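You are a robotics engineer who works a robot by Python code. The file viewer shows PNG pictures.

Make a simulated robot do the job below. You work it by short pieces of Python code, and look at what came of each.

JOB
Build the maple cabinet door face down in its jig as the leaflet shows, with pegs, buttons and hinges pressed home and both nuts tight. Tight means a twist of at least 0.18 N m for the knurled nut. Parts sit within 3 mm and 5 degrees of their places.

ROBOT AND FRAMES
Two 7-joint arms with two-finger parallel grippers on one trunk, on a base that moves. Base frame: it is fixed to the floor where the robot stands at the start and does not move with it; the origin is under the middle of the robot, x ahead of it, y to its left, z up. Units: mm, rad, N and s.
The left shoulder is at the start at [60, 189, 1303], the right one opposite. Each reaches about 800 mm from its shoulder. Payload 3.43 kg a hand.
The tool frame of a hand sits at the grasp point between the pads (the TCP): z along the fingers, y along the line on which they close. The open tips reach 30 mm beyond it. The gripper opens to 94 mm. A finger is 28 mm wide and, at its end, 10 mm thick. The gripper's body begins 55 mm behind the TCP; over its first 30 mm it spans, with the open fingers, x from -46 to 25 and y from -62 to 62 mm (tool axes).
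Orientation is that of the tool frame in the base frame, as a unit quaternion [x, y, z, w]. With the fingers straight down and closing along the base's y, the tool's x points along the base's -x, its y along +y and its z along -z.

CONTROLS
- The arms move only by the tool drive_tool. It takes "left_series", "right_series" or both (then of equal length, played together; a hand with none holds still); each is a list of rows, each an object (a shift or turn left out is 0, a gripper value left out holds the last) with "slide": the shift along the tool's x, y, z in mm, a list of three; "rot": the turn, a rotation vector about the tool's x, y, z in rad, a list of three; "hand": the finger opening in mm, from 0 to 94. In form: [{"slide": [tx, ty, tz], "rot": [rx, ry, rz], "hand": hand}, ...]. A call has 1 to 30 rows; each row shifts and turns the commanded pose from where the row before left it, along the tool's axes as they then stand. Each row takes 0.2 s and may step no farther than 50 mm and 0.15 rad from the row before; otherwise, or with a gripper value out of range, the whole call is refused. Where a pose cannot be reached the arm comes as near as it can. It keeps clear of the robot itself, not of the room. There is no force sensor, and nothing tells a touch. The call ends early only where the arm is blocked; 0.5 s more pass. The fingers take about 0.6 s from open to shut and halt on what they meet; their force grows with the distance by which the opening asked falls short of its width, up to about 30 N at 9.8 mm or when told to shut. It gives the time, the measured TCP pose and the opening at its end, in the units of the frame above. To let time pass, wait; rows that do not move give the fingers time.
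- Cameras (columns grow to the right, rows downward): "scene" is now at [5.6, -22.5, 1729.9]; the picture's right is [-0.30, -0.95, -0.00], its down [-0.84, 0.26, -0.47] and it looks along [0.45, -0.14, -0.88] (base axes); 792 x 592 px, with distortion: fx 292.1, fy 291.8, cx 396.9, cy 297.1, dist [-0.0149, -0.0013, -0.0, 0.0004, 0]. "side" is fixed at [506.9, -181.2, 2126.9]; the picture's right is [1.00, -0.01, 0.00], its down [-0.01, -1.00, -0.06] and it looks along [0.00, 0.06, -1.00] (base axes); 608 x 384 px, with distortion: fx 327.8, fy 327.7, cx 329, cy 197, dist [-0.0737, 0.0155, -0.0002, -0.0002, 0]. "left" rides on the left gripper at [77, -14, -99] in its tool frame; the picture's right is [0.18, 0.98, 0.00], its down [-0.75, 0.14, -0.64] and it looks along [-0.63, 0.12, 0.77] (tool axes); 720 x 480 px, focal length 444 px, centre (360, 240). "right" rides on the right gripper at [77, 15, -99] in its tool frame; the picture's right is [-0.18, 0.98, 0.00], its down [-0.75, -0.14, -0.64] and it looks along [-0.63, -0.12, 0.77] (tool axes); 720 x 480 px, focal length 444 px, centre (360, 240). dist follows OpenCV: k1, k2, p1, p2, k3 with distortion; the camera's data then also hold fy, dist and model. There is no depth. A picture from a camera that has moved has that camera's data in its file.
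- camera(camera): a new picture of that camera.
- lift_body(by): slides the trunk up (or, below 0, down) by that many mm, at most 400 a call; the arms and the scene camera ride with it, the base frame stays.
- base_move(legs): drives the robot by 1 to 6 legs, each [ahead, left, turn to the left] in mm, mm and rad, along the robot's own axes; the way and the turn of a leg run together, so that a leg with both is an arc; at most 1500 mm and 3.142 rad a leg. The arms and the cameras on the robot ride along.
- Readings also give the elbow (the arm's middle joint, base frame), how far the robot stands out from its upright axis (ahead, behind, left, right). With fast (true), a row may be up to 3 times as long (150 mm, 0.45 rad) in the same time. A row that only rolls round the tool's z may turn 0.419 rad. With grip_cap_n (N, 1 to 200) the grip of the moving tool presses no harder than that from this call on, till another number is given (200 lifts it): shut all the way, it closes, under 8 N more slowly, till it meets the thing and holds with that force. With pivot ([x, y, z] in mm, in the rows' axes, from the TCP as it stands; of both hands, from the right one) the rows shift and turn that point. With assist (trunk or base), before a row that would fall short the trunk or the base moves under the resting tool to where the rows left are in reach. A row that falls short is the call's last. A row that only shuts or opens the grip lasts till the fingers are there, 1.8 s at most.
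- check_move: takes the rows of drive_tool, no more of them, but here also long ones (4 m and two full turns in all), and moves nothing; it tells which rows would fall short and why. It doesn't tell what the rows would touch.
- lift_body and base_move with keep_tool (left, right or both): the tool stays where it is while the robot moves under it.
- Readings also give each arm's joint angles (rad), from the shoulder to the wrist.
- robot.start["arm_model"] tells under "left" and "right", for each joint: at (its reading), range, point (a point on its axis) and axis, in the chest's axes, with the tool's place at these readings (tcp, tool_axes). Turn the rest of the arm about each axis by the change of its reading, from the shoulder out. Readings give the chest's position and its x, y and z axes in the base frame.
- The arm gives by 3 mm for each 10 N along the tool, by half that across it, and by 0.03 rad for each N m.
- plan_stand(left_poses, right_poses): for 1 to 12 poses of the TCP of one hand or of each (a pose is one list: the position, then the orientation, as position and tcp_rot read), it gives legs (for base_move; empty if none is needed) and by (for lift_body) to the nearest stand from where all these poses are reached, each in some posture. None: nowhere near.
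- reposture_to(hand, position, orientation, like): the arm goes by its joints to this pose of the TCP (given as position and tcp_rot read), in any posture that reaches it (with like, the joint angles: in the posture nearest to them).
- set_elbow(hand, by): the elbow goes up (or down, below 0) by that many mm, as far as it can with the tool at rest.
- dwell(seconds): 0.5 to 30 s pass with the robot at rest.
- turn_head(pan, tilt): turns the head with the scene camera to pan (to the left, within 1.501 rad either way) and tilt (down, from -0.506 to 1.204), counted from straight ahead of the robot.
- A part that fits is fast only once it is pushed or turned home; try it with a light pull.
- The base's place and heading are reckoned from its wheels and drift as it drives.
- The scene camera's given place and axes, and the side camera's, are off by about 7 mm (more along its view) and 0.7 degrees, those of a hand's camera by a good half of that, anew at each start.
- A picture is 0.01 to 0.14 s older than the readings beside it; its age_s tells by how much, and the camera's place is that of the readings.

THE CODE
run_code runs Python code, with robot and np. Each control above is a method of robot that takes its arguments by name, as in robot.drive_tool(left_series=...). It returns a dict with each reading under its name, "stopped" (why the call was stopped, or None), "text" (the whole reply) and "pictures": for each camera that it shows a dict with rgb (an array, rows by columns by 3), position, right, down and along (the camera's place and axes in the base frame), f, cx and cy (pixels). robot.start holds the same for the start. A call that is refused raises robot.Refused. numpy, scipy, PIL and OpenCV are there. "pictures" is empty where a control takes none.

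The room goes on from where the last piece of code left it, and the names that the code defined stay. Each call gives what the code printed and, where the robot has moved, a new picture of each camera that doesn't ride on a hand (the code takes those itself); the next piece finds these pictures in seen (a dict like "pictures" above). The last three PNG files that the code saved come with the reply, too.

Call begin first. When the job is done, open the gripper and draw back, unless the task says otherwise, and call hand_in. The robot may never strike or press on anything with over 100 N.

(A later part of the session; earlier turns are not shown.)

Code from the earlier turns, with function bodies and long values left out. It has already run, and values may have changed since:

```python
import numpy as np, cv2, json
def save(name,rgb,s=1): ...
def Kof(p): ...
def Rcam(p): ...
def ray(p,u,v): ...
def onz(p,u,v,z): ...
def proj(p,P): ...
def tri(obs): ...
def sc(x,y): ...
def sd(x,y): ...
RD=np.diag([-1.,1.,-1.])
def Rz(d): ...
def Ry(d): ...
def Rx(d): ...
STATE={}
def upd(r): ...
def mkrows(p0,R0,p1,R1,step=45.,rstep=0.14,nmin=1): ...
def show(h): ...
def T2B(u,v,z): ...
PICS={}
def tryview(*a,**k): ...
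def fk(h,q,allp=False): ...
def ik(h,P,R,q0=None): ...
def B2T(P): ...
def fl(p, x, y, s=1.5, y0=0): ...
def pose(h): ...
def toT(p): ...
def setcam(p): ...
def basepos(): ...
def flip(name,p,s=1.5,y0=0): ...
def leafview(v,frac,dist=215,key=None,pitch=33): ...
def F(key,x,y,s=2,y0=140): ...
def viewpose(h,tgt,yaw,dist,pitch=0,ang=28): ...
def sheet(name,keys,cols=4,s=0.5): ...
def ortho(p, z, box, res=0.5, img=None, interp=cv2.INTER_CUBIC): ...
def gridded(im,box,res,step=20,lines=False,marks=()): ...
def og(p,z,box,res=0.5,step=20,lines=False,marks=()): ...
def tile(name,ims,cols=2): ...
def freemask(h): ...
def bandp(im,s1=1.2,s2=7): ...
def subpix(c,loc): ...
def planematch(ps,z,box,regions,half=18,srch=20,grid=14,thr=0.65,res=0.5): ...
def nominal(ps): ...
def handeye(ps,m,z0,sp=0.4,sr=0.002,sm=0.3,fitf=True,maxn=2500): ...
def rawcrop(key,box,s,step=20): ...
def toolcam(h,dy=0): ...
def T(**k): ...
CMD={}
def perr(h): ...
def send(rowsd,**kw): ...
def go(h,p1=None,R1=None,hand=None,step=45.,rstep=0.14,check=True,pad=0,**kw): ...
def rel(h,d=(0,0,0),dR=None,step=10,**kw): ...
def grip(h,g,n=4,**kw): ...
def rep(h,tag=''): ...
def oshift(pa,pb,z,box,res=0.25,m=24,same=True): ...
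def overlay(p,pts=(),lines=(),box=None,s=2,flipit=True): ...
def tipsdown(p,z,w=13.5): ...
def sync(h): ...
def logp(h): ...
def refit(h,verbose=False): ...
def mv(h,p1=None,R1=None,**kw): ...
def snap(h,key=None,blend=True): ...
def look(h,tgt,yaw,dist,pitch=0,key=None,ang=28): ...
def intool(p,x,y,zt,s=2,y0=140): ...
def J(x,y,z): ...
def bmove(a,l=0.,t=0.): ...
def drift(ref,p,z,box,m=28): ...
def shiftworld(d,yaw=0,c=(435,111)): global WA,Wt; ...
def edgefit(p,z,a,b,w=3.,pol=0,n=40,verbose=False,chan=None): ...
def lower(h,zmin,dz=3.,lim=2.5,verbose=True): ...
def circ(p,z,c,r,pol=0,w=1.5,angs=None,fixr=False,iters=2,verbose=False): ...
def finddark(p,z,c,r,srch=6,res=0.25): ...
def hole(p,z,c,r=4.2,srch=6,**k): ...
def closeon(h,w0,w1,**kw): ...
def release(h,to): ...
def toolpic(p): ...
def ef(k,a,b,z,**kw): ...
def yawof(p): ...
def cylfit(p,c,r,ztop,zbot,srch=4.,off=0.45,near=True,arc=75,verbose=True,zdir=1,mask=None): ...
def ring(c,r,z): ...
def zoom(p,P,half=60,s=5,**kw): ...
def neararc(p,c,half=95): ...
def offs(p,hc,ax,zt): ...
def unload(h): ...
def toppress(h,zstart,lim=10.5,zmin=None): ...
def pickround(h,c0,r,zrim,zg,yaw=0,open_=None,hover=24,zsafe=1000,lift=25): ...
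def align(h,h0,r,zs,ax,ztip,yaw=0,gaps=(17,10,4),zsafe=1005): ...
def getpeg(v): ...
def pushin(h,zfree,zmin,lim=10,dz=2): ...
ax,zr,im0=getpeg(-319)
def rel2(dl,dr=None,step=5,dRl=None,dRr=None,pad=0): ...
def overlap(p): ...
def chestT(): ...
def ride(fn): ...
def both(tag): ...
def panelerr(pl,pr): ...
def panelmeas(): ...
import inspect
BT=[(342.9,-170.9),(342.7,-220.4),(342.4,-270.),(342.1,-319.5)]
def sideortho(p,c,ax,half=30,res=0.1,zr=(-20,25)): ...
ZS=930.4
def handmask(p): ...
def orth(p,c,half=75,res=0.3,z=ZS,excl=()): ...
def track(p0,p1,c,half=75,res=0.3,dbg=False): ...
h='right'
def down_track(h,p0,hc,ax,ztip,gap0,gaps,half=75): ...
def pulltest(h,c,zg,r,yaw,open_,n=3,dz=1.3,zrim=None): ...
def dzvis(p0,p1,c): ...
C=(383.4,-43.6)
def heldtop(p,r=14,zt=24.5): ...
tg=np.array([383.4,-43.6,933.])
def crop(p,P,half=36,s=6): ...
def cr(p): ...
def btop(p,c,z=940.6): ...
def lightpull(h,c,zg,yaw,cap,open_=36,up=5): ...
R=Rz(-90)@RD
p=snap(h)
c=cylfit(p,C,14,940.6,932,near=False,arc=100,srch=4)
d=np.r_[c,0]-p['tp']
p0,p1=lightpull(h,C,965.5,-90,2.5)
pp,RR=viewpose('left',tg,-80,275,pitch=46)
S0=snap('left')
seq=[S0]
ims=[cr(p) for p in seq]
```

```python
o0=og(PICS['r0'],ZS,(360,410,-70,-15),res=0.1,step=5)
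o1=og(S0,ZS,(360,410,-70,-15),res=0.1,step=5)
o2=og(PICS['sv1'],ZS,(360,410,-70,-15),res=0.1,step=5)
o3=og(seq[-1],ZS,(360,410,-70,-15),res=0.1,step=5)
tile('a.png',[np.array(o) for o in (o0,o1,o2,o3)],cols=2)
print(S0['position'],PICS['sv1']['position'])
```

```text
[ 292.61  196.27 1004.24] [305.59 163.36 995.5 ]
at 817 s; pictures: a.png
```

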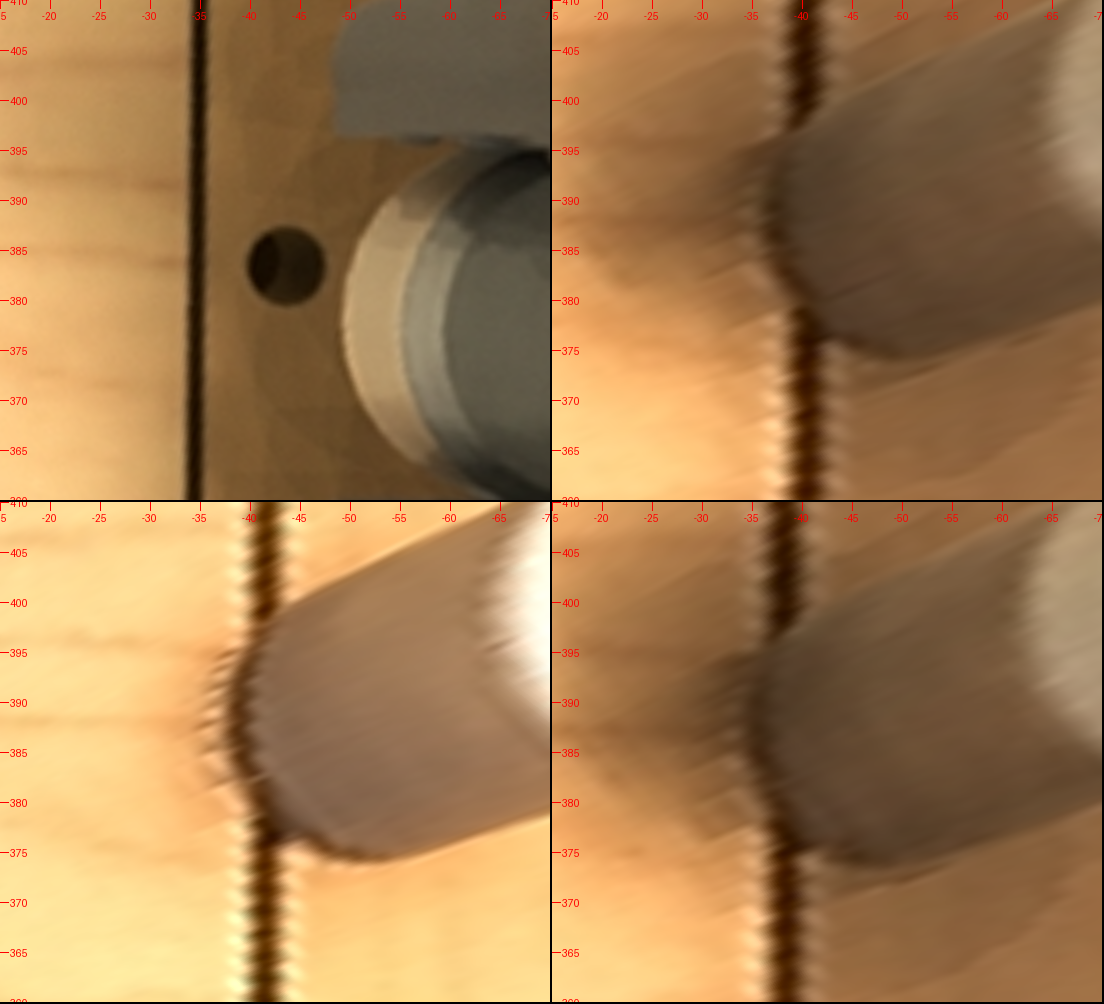

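```python
LV=(CMD['left'][0].copy(),CMD['left'][1].copy())
mv('left',LV[0]+[40,90,90],LV[1])
mv(h,np.array([384.5,-60.,1030.]),Rz(90)@RD,hand=39); mv(h,np.array([350,-200.,1030.]),Rz(0)@RD)
def pickbutton(i):
    z1,zr,p=pickround('right',BT[i],14,888.3,911.6,yaw=0,open_=39)
    ax=cylfit(toolpic(p),(0,0),14,24,32,near=True,arc=60,srch=3,zdir=-1); print('zr',round(zr,1),'ax',ax)
    return ax,zr
def overhole(H0,yaw,ax,ztip=41.7):
    R=Rz(yaw)@RD
    mv(h,np.array([*H0,1030.]),R); mv(h,np.array([*H0,ZS+ztip+32]),R,step=10,pad=1)
    p0=snap(h,'r0b'); hc,rr,e=hole(p0,ZS,H0,r=4.0,srch=5,verbose=True); assert abs(rr-4)<0.5 and e<0.2
    d,p,c=down_track(h,p0,hc,ax,ztip,32,(18,9,3)); return d,p,c,p0
ax,zr=pickbutton(1)
d,p,c,p0=overhole((484,-43),90,ax)
tile('a.png',[p0['rgb'],p['rgb']])
```

```text
cyl [ 342.9  -220.05] score 2.54
pick corr [0.17 0.24 0.  ]
STOPPED stopped in row 3 (right hand): the arm was blocked; the commanded pose is now the measured one
Traceback (most recent call last):
  File "code129", line 13, in <module>
    ax,zr=pickbutton(1)
          ~~~~~~~~~~^^^
  File "code129", line 5, in pickbutton
    z1,zr,p=pickround('right',BT[i],14,888.3,911.6,yaw=0,open_=39)
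            ~~~~~~~~~^^^^^^^^^^^^^^^^^^^^^^^^^^^^^^^^^^^^^^^^^^^^^
  File "code84", line 14, in pickround
    g=closeon(h,open_-4,2*r); pg=snap(h,'pk2'); rep(h,'grasp'); assert 2*r-3.6<g<2*r+1
RuntimeError: stopped
at 827 s; pictures: scene, side
```

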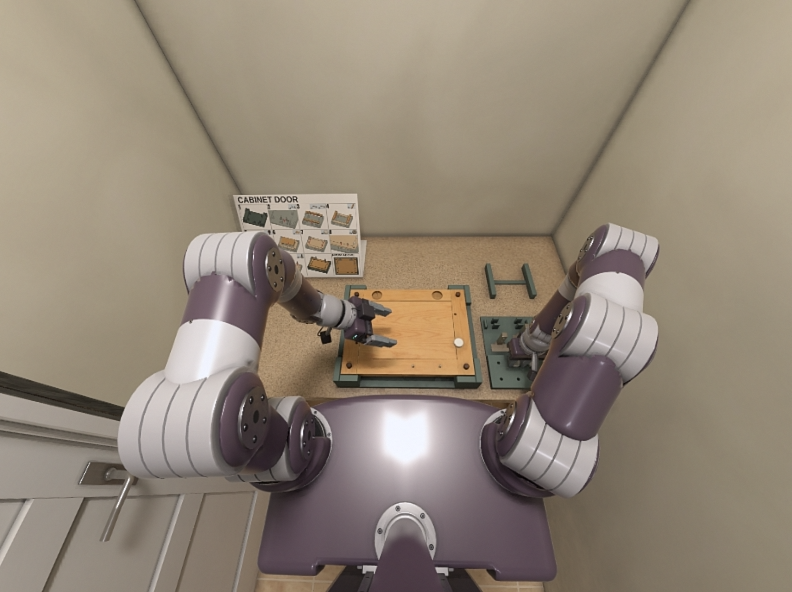

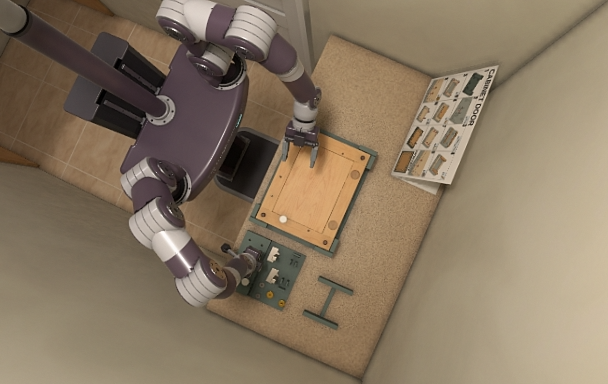

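```python
show(h); rep(h); print(STATE['chest position'], STATE['trunk travel left (down, up)'], basepos())
p=snap(h,'blk'); tile('a.png',[PICS['pk1']['rgb'],p['rgb']])
print(PICS['pk1']['tp'],PICS['pk1']['cp'],PICS['pk1']['mp'])
```

```text
right p [ 343.25 -220.8   912.  ] z [-0.002, -0.0, -1.0] y [0.0, 1.0, -0.0] gap 27.6 q [0.506, 0.937, 0.48, 1.803, -0.002, -0.079, -0.508] elb [209.8, -331.6, 1390.9] chest z 1308.1
 right cmd [ 343.25 -220.8   912.  ] err [0. 0. 0.] mrad [0. 0. 0.] gap 27.6 chest 1308.1
[65.7, 95.7, 1308.1] [-879.0, 111.0] (array([ 15.24, 120.46]), np.float64(-0.28095986770389203))
[ 342.73 -220.29  935.23] [ 342.68 -220.33  935.46] [ 342.78 -220.25  935.  ]
at 827 s; pictures: a.png
```

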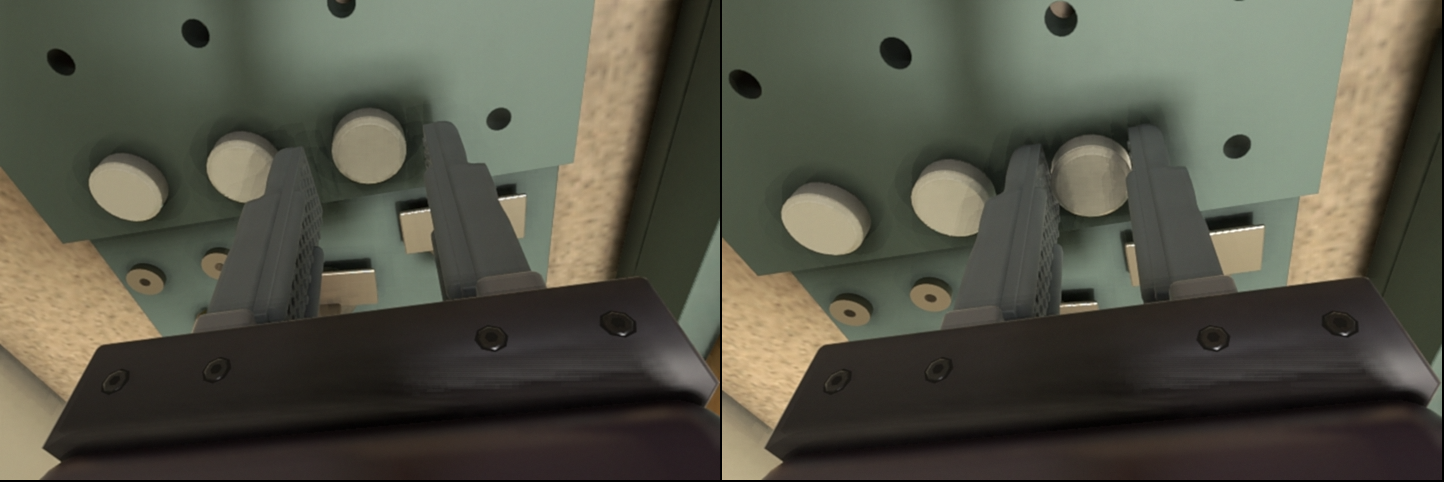

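```python
sync(h); grip(h,0); rep(h)
rel(h,(0,0,25),step=4); rel(h,(0,0,65),step=20); p=snap(h,'pk3'); rep(h)
ax=cylfit(toolpic(p),(0,0),14,24,32,near=True,arc=60,srch=3,zdir=-1); print(ax)
d,p,c,p0=overhole((484,-43),90,ax)
tile('a.png',[p0['rgb'],p['rgb']])
```

```text
right cmd [ 343.25 -220.8   912.  ] err [0.51 0.57 0.1 ] mrad [ 1.5  2.4 -0. ] gap 26.3 chest 1308.2
 right cmd [ 343.25 -220.8  1002.  ] err [-0.19  2.33  0.4 ] mrad [ 2.   0.4 -0. ] gap 26.3 chest 1308.1
cyl [ 0.35 -0.05] score 1.52
[ 0.35 -0.05]
circle [485.14 -44.19] r 3.91 med 0.04
 off [ 0.65 -1.33]
  track shift [1.04 0.36] scale%% -0.15 ncc 0.96
 off [ 0.42 -0.5 ]
  track shift [-0.29 -1.35] scale%% -0.95 ncc 0.94
 off [0.29 0.25]
  track shift [0.11 0.05] scale%% -0.03 ncc 0.92
 final off [-0.29  0.31] z 976.2
at 838 s; pictures: scene, side, a.png
```

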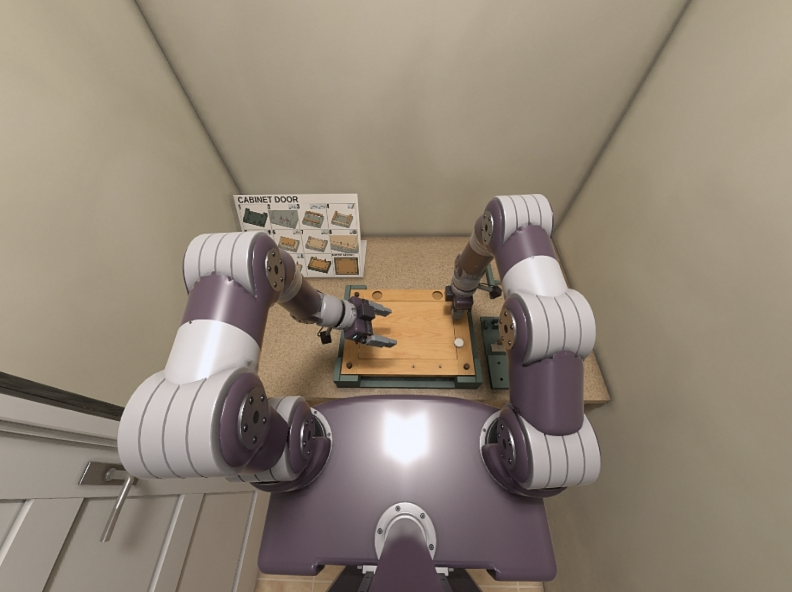

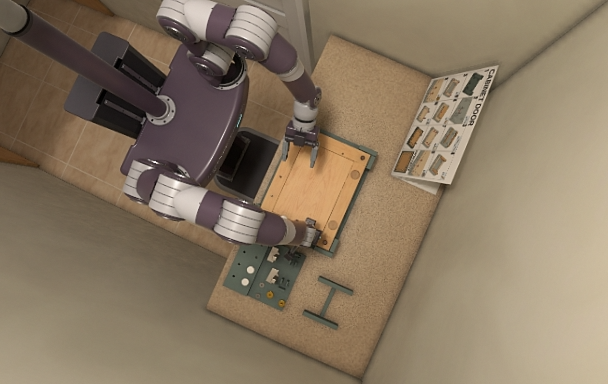

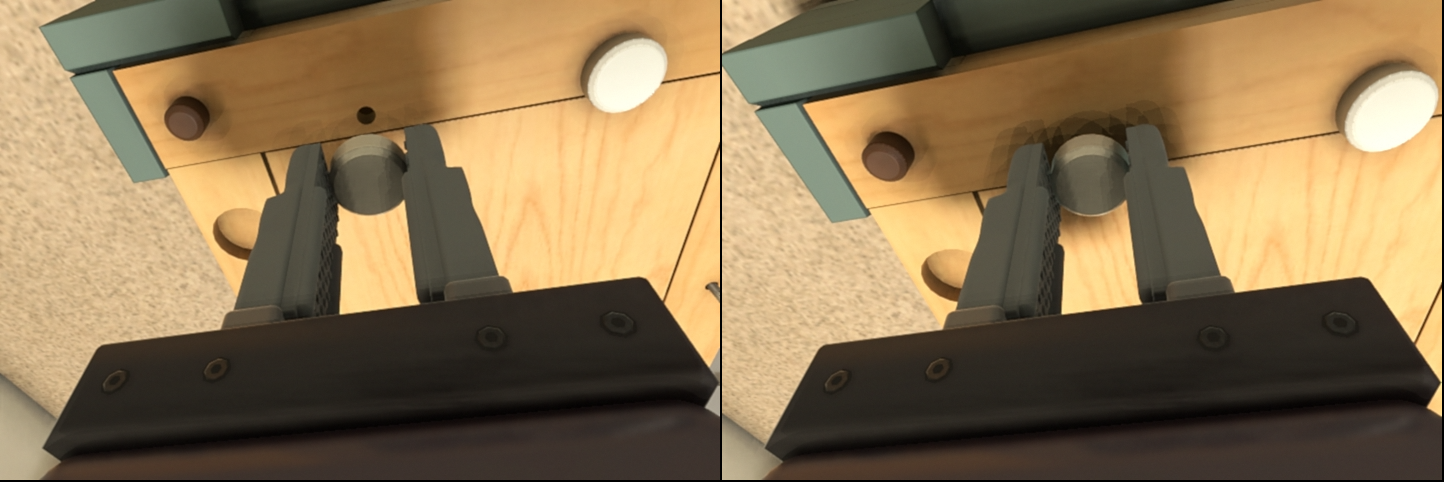

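```python
tg2=np.array([485.1,-44,933.])
pp,RR=viewpose('left',tg2,-70,275,pitch=46); print(pp)
mv('left',pp+[0,0,50],RR); mv('left',pp,RR,step=10,pad=1)
seq=[snap('left')]
uv=proj(seq[0],np.array([[485.1,-44,937.]]))[0]
rep(h)
rel(h,(0,0,-3),step=2); seq.append(snap('left')); rep(h)
rel(h,(0,0,-3),step=2); seq.append(snap('left')); rep(h)
tile('a.png',[cr(p) for p in seq],cols=3)
```

```text
[408.73  72.54 995.42]
 right cmd [485.13 -43.82 976.06] err [-1.02 -0.79 -0.46] mrad [0. 0. 0.] gap 26.3 chest 1306.8
 right cmd [485.13 -43.82 973.06] err [-0.47  0.89  0.64] mrad [0. 0. 0.] gap 26.3 chest 1306.8
 right cmd [485.13 -43.82 970.06] err [-0.36  0.17 -0.36] mrad [0. 0. 0.] gap 26.3 chest 1306.7
at 842 s; pictures: scene, side, a.png
```

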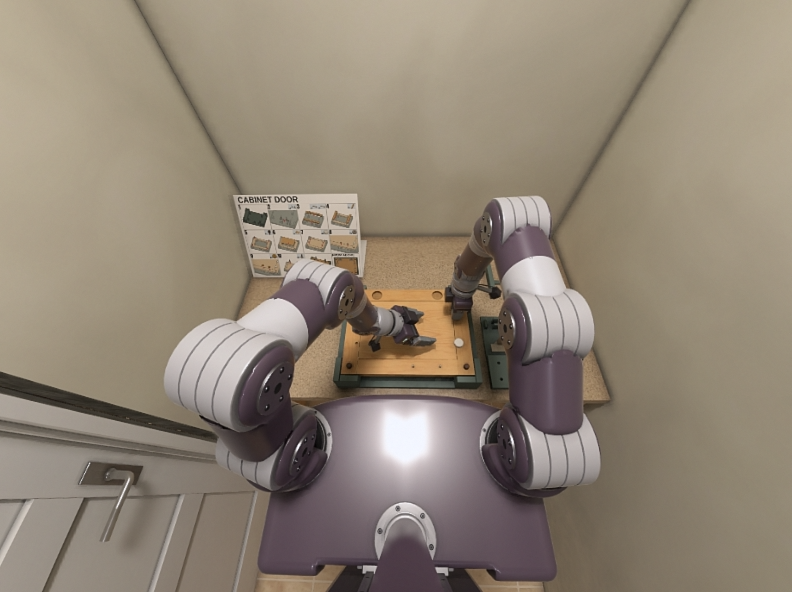

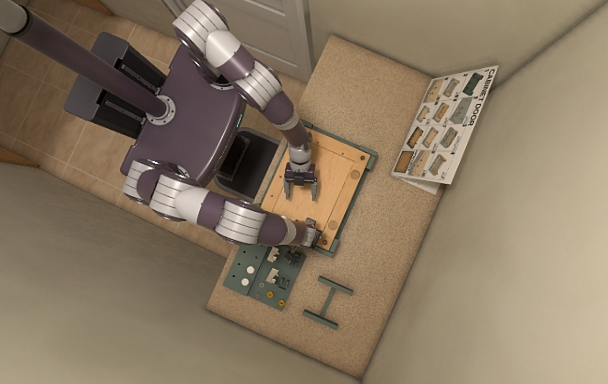

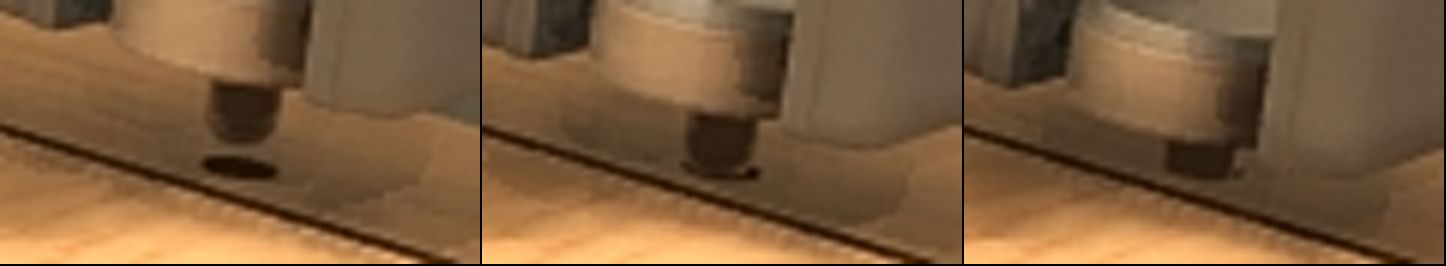

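```python
release(h,38); seq=[snap('left')]
rel(h,(0,0,20),step=8); seq.append(snap('left')); grip(h,0)
rel(h,(0,0,979-CMD[h][0][2]),step=3)
for i in range(9):
    rel(h,(0,0,-1.5),step=3); seq.append(snap('left')); e=perr(h)[0]
    print('cmd %.1f meas %.1f'%(CMD[h][0][2],pose(h)[0][2]),e.round(1))
    if e[2]>7: break
unload(h); rel(h,(0,0,15),step=5); seq.append(snap('left'))
tile('a.png',[cr(p) for p in seq],cols=3)
```

```text
cmd 977.5 meas 976.7 [-0.9 -0.2 -0.8]
cmd 976.0 meas 976.3 [-0.1 -0.   0.3]
cmd 974.5 meas 973.9 [-0.4  1.6 -0.6]
cmd 973.0 meas 973.6 [-0.7  1.3  0.6]
cmd 971.5 meas 973.6 [-0.7  1.3  2.1]
cmd 970.0 meas 973.5 [-0.7  1.3  3.5]
cmd 968.5 meas 973.5 [-0.7  1.3  5. ]
cmd 967.0 meas 973.5 [-0.7  1.4  6.5]
cmd 965.5 meas 973.5 [-0.7  1.4  8. ]
at 854 s; pictures: scene, side, a.png
```

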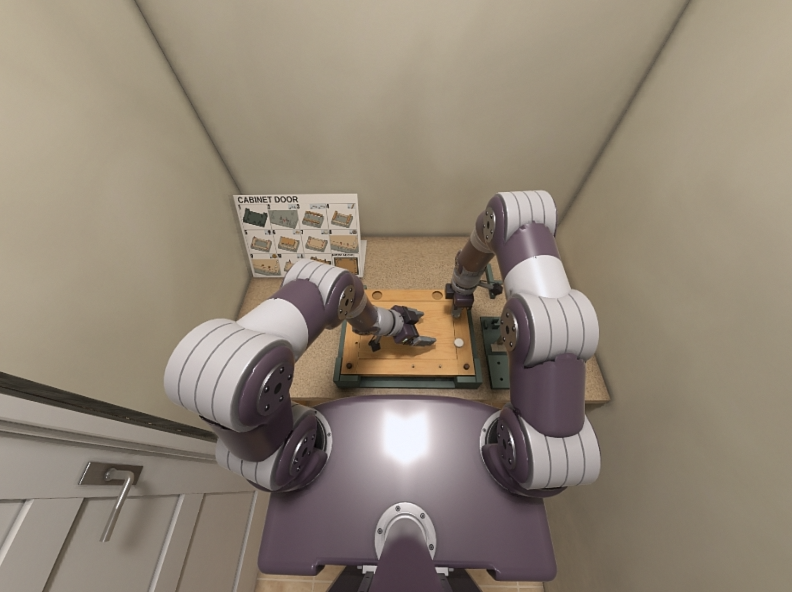

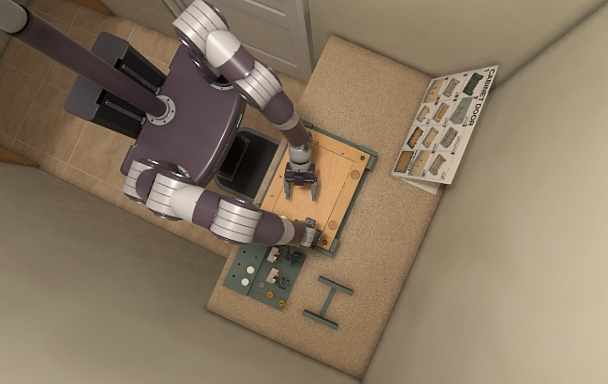

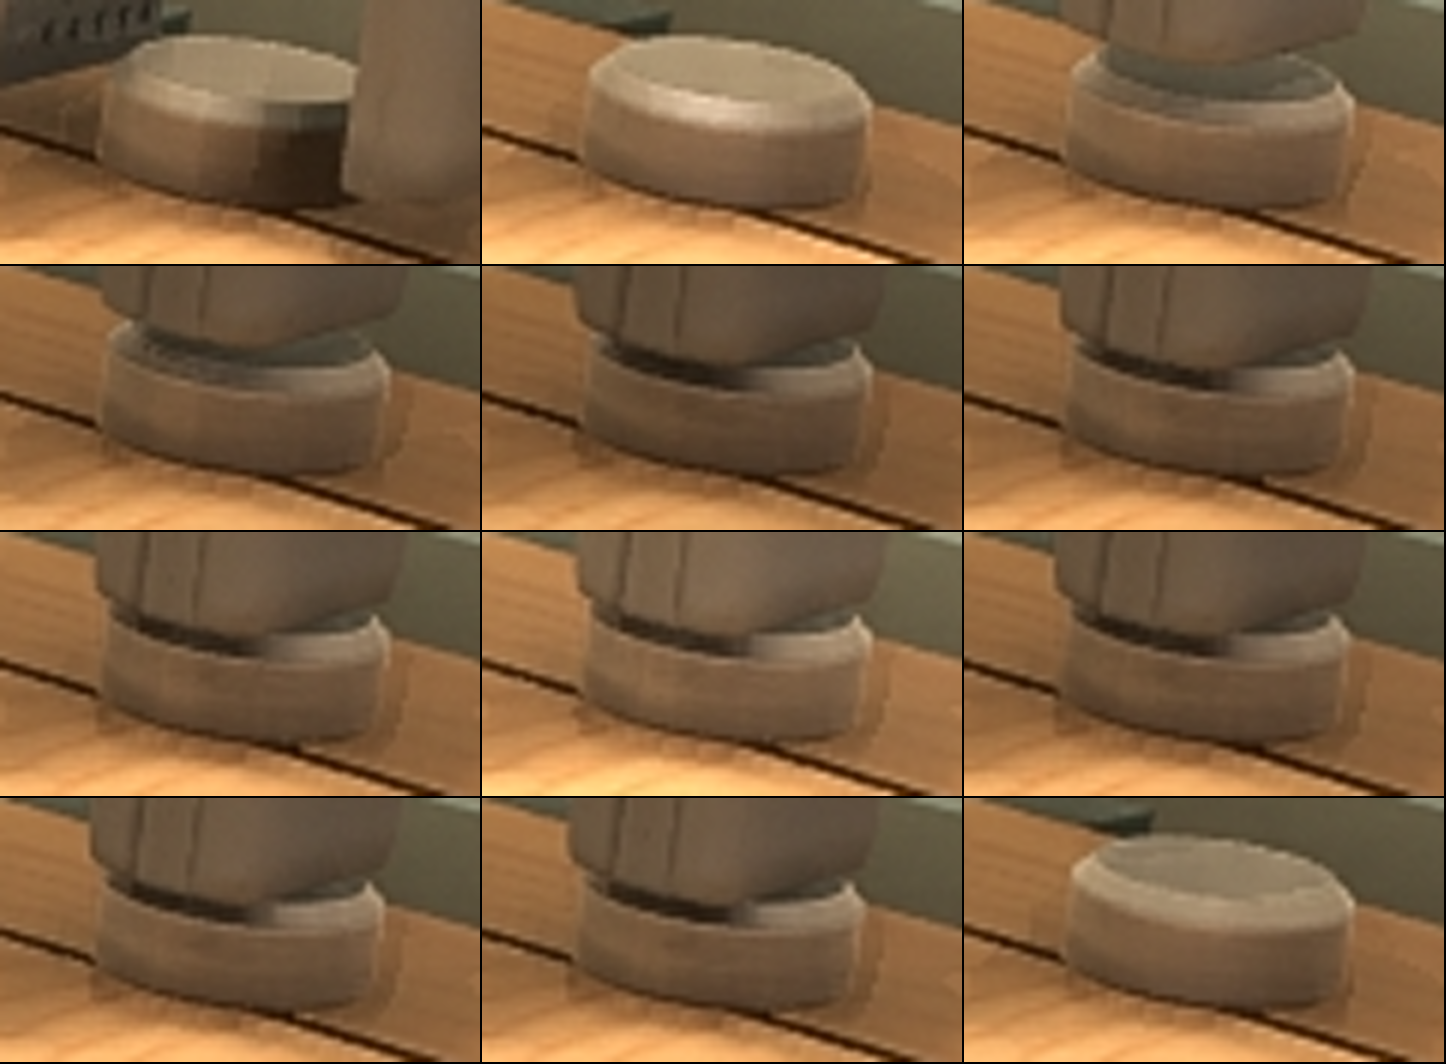

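```python
grip(h,38); p=snap(h); c=cylfit(p,(485.1,-44),14,939.2,931,near=False,arc=100,srch=4); d=np.r_[c,0]-p['tp']; d[2]=0; print(d)
rel(h,d+[0,0,-8],step=8)
s0=snap('left')
p0,p1=lightpull(h,c,966,90,2.5,up=4)
s1=snap('left')
tile('a.png',[cr(s0),cr(s1)])
```

```text
cyl [485.25 -45.25] score 1.78
[ 0.69 -0.39  0.  ]
cap 2.5 gap 27.3 hand rose [-0.14 -0.39  1.62] held [2.45 0.4 ] [3.25 0.55] slip mm 1.3
at 861 s; pictures: scene, side, a.png
```

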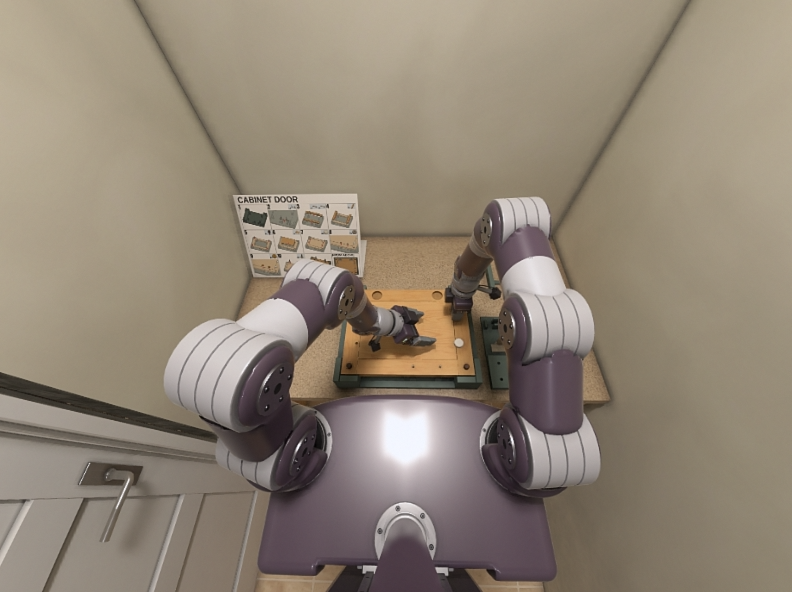

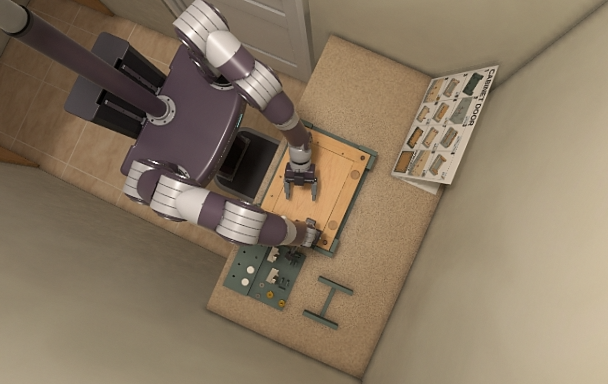

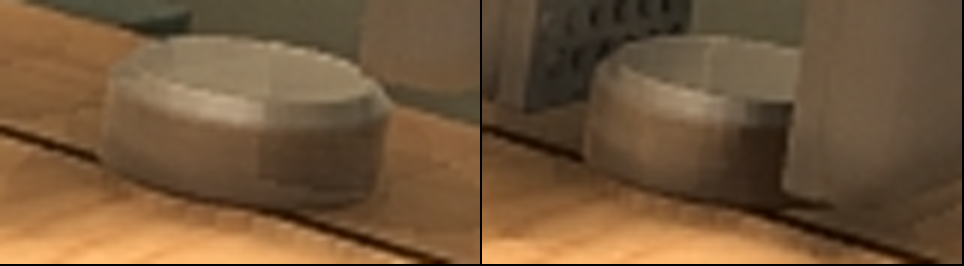

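```python
seq=[]
for i in range(3):
    rel(h,(0,0,1.5),step=1.5); p=snap(h); seq.append(snap('left')); print(dzvis(p0,p,c),heldtop(p).round(2),p['gap'],perr(h)[0].round(1))
tile('a.png',[cr(p) for p in seq],cols=3)
```

```text
(array([ 0.11, -0.25,  3.06]), np.float64(0.96)) [4.3  0.75] 27.8 [-1.4  0.8 -1.6]
(array([-1.92, -0.09,  0.3 ]), np.float64(0.1)) [-2.3 -1. ] 23.9 [-0.8  1.7  0.6]
(array([ 0.49, -0.01, -0.13]), np.float64(0.08)) [-2.35 -0.75] 23.5 [-0.7  1.6 -0.5]
at 864 s; pictures: scene, side, a.png
```

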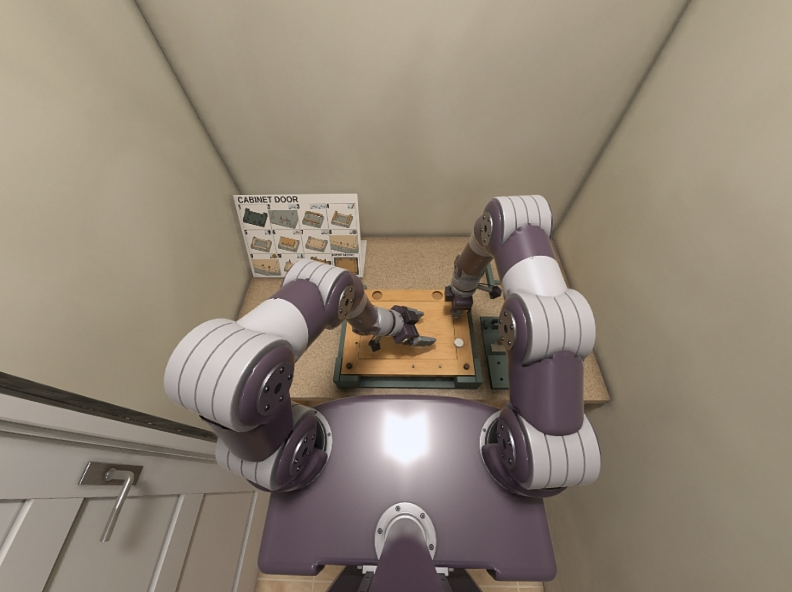

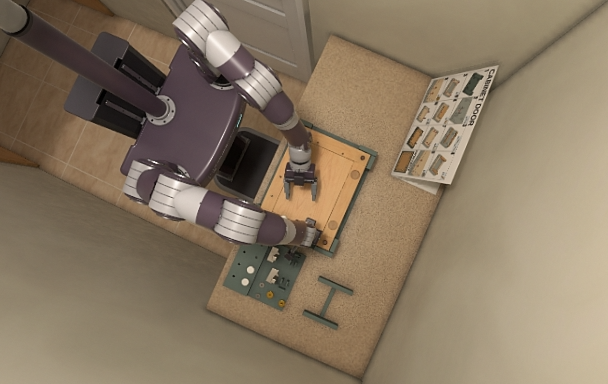

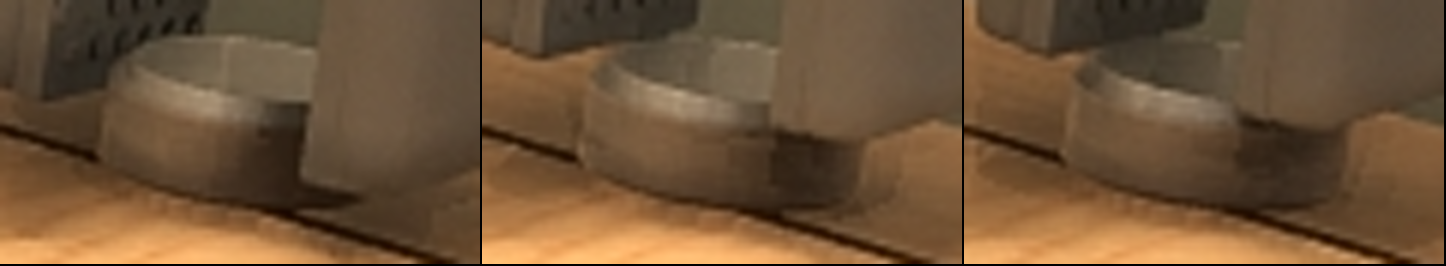

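```python
grip(h,38,grip_cap_n=200); rel(h,(0,0,30),step=10)
pp,RR=viewpose('left',tg,-80,275,pitch=46)
mv('left',CMD['left'][0]+[0,10,30],CMD['left'][1]); mv('left',pp+[0,0,30],RR); mv('left',pp,RR,step=10,pad=1)
R=Rz(90)@RD
mv(h,[384.5,-43.6,1005],R); mv(h,[384.5,-43.6,986],R,step=10,pad=1)
p=snap(h); c=cylfit(p,(384.5,-43.6),14,939.2,931,near=False,arc=100,srch=4); d=np.r_[c,0]-p['tp']; d[2]=0; print(d)
rel(h,d+[0,0,-8],step=8)
s0=snap('left'); uv=proj(s0,np.array([[384.5,-43.6,937.]]))[0]
p0,p1=lightpull(h,c,965.5,90,2.5,up=4)
s1=snap('left')
tile('a.png',[cr(s0),cr(s1)])
```

```text
cyl [385.35 -44.7 ] score 2.13
[ 0.25 -1.25  0.  ]
cap 2.5 gap 27.5 hand rose [ 0.05 -0.1   2.4 ] held [0.75 0.2 ] [2.35 0.55] slip mm 2.6
at 877 s; pictures: scene, side, a.png
```

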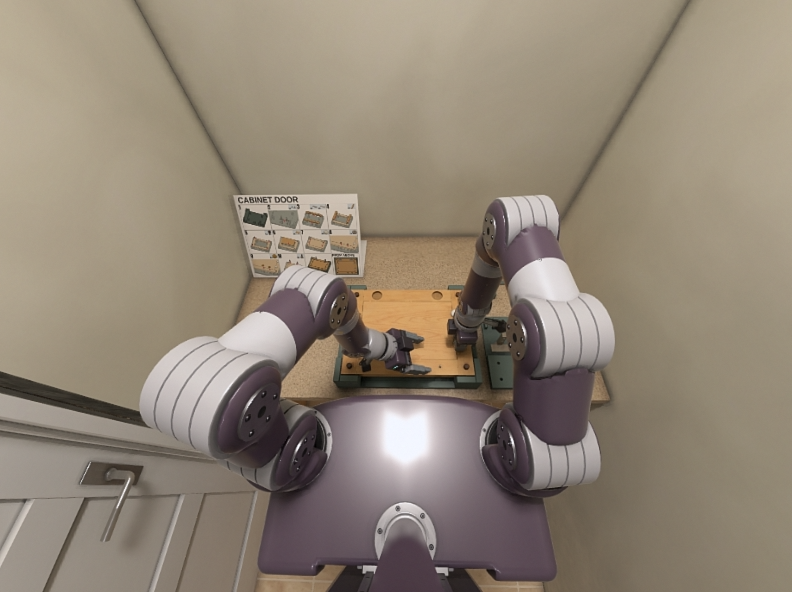

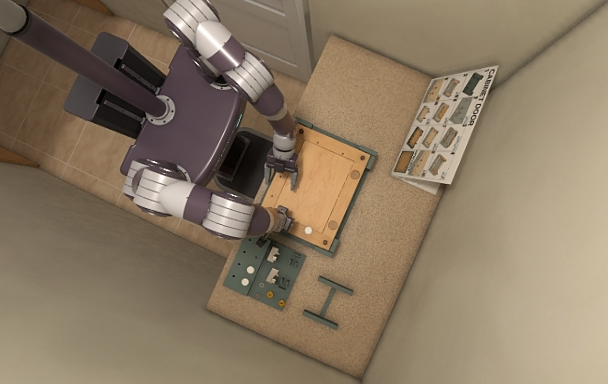

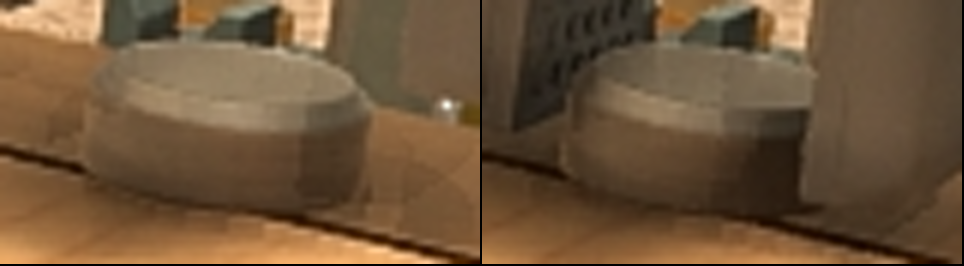

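```python
grip(h,38,grip_cap_n=200); rel(h,(0,0,45),step=10)
mv('left',CMD['left'][0]+[20,40,70],CMD['left'][1]); mv('left',np.array([420,420,1090.]),Rz(0)@RD)
def testbutton(C,yaw,cap=2.5,dy=0.,zg=965.5):
    R=Rz(yaw)@RD
    mv(h,[*C,1015],R,hand=38); mv(h,[*C,986],R,step=10,pad=1)
    p=snap(h); c=cylfit(p,C,14,939.2,931,near=False,arc=100,srch=4,verbose=False); d=np.r_[c,0]-p['tp']; d[2]=0
    assert np.linalg.norm(d)<4
    rel(h,d+[0,0,-8]+R[:,1]*dy,step=8)
    p0,p1=lightpull(h,c,zg,yaw,cap,up=4)
    rel(h,(0,0,-2.5),step=2); grip(h,38,grip_cap_n=200); rel(h,(0,0,40),step=10); return p0,p1
p0,p1=testbutton((384.8,-43.6),-90)
tile('a.png',[p0['rgb'],p1['rgb']])
```

```text
CHECK right hand would fall short: row 15, 20 (row 15: joint 7 at its end (1 is at the shoulder); short by 2.0 mm and 0.07 rad; another posture of the arm reaches the last pose; with assist the robot looks for a place from which the rows are in reach)
Traceback (most recent call last):
  File "code137", line 11, in <module>
    p0,p1=testbutton((384.8,-43.6),-90)
          ~~~~~~~~~~^^^^^^^^^^^^^^^^^^^
  File "code137", line 5, in testbutton
    mv(h,[*C,1015],R,hand=38); mv(h,[*C,986],R,step=10,pad=1)
    ~~^^^^^^^^^^^^^^^^^^^^^^^
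RuntimeError: unreachable
at 884 s; pictures: scene, side
```

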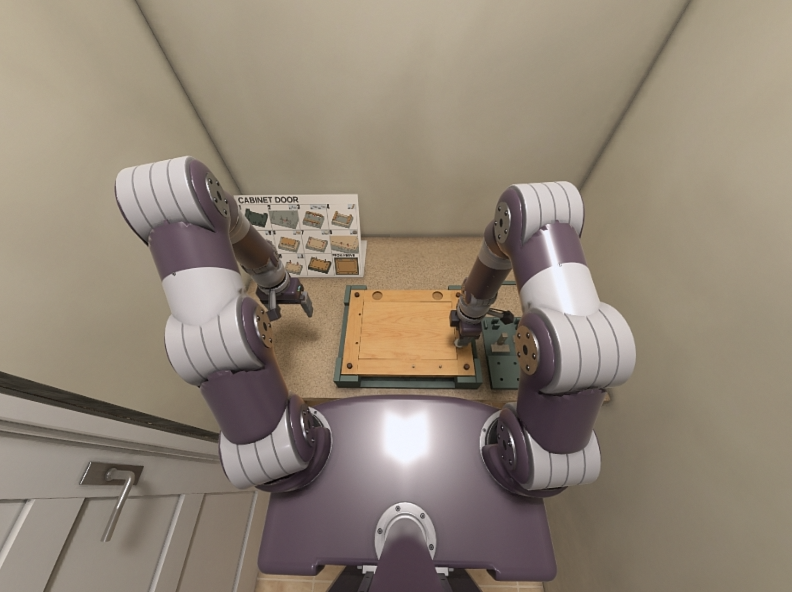

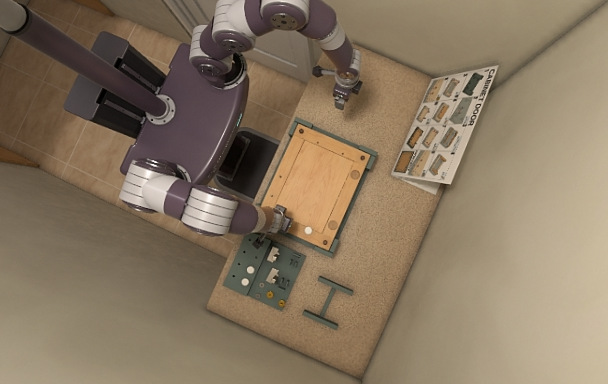

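```python
mv(h,[384.8,-43.6,1015],Rz(0)@RD)
p0,p1=testbutton((384.8,-43.6),-90)
tile('a.png',[p0['rgb'],p1['rgb']])
```

```text
cap 2.5 gap 27.5 hand rose [ 0.11 -0.49  4.06] held [0.65 0.05] [1.3 0.2] slip mm 1.0
at 899 s; pictures: scene, side, a.png
```

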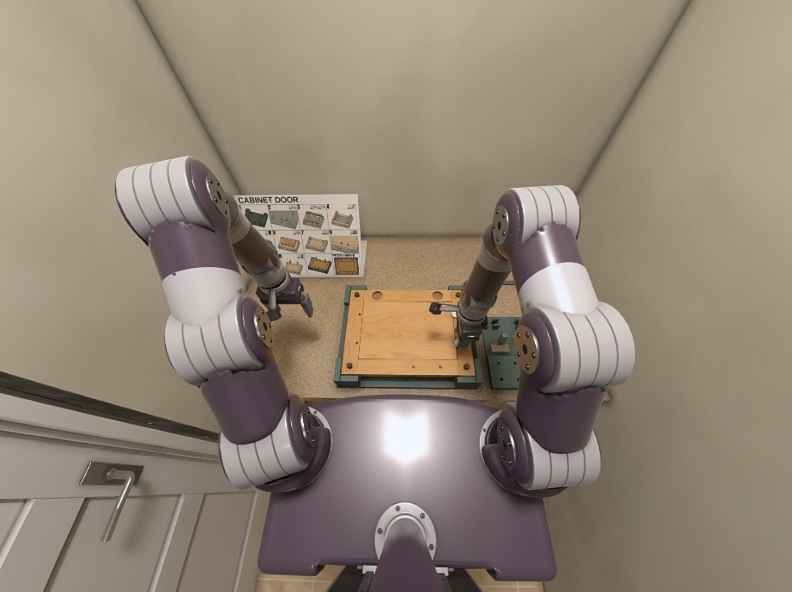

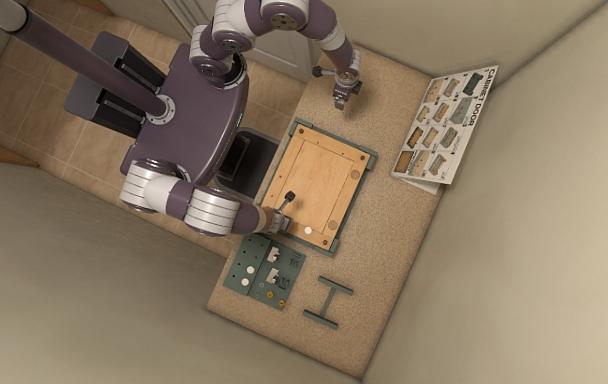

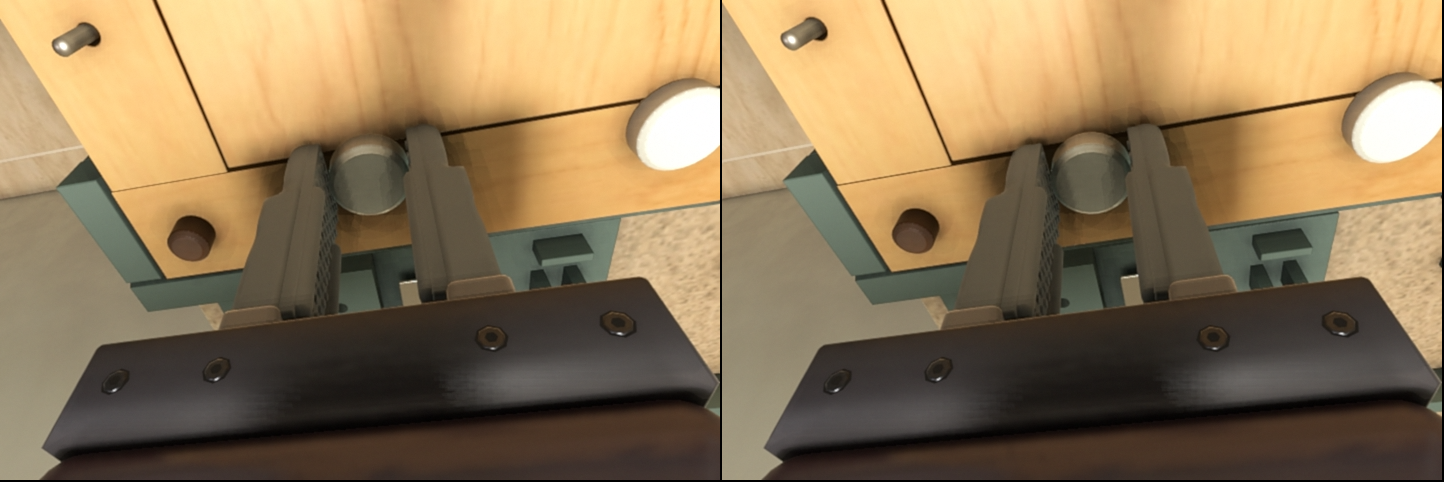

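```python
for dy in (0,0.6):
    testbutton((384.8,-43.6),-90,dy=dy)
mv(h,[384.8,-43.6,1015],Rz(0)@RD)
for dy in (0,0.6,-0.6):
    testbutton((384.8,-43.6),90,dy=dy)
```

```text
cap 2.5 gap 27.7 hand rose [-0.17  0.23  3.34] held [1.55 0.15] [3.75 0.65] slip mm 3.5
cap 2.5 gap 27.5 hand rose [-0.18  0.09  3.16] held [1.4  0.15] [2.2 0.3] slip mm 1.3
cap 2.5 gap 27.5 hand rose [ 0.14 -0.26  3.65] held [1.35 0.25] [1.3  0.25] slip mm -0.1
cap 2.5 gap 27.6 hand rose [0.06 0.17 3.15] held [0.45 0.2 ] [0.45 0.25] slip mm 0.0
cap 2.5 gap 27.5 hand rose [0.04 0.06 2.11] held [1.4 0.3] [2.9 0.6] slip mm 2.4
at 955 s; pictures: scene, side
```

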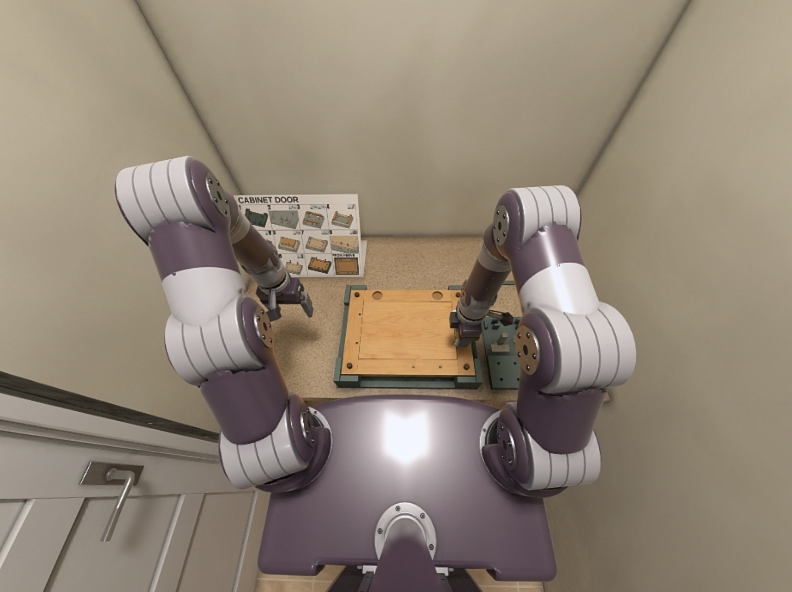

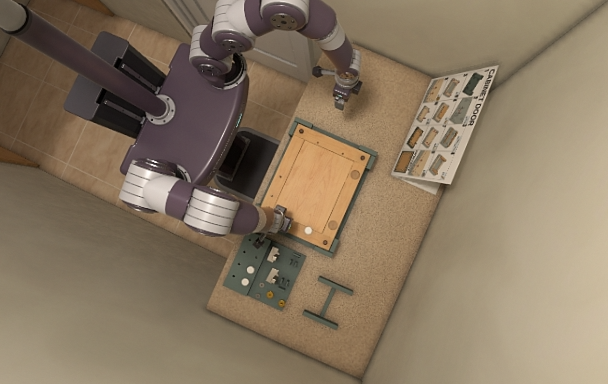

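```python
def firmpull(C,r,zrim,zg,yaw,open_,n=4,dz=1.0,zt=24.5):
    R=Rz(yaw)@RD
    mv(h,[*C,max(1015,zg+40)],R,hand=open_); mv(h,[*C,zg+21],R,step=10,pad=1)
    p=snap(h); c=cylfit(p,C,r,zrim,zrim-8,near=False,arc=100,srch=4,verbose=False); d=np.r_[c,0]-p['tp']; d[2]=0
    print('centre',c); assert np.linalg.norm(d)<4
    rel(h,d+[0,0,-8],step=8); rel(h,(0,0,zg-CMD[h][0][2]),step=6); g=closeon(h,open_-4,2*r)
    p0=snap(h,'pl0'); z0=CMD[h][0][2]; zt=p0['tp'][2]-zrim
    print('gap',g,'start err',perr(h)[0].round(1),'held',heldtop(p0,r,zt).round(2))
    for i in range(n):
        rel(h,(0,0,dz),step=3); p=snap(h,'pl1'); x,q=dzvis(p0,p,c)
        print(' up %.1f read %.1f  over wood %.2f (%.2f)'%(CMD[h][0][2]-z0,p['mp'][2]-z0,x[2],q),'held',heldtop(p,r,zt).round(2))
        if x[2]>2.2: break
    rel(h,(0,0,z0-CMD[h][0][2]),step=1.5); return c
p=snap(h); print(cylfit(p,(311,-56),9,942,934,near=False,arc=100,srch=4), cylfit(p,(311,-56),8,942,934,near=False,arc=100,srch=4))
tile('a.png',[np.array(og(p,942,(290,335,-80,-35),res=0.1,step=5))])
```

```text
cyl [314.05 -59.7 ] score 1.74
cyl [312.85 -59.45] score 2.54
[314.05 -59.7 ] [312.85 -59.45]
at 955 s; pictures: a.png
```

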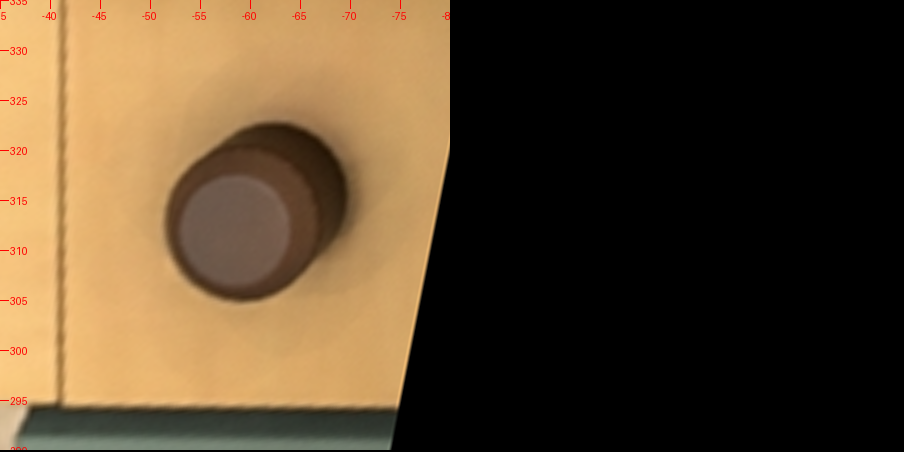

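```python
c=firmpull((312.8,-58.5),8,941.5,966,90,30,n=4)
tile('a.png',[PICS['pl0']['rgb'],PICS['pl1']['rgb']]); rep(h)
```

```text
centre [310.35 -59.95]
gap 14.9 start err [ 0.2 -1.  -0.2] held [-0.05  0.45]
 up 1.0 read -0.1  over wood -0.01 (1.00) held [-0.05  0.5 ]
 up 2.0 read 0.7  over wood -0.06 (1.00) held [-0.05  0.45]
 up 3.0 read 2.2  over wood 0.15 (1.00) held [-0.    0.45]
 up 4.0 read 1.7  over wood 0.16 (1.00) held [-0.05  0.5 ]
 right cmd [310.53 -59.97 966.  ] err [-0.56 -1.12 -0.7 ] mrad [-3.   1.7 -0.8] gap 14.9 chest 1306.0
at 964 s; pictures: scene, side, a.png
```

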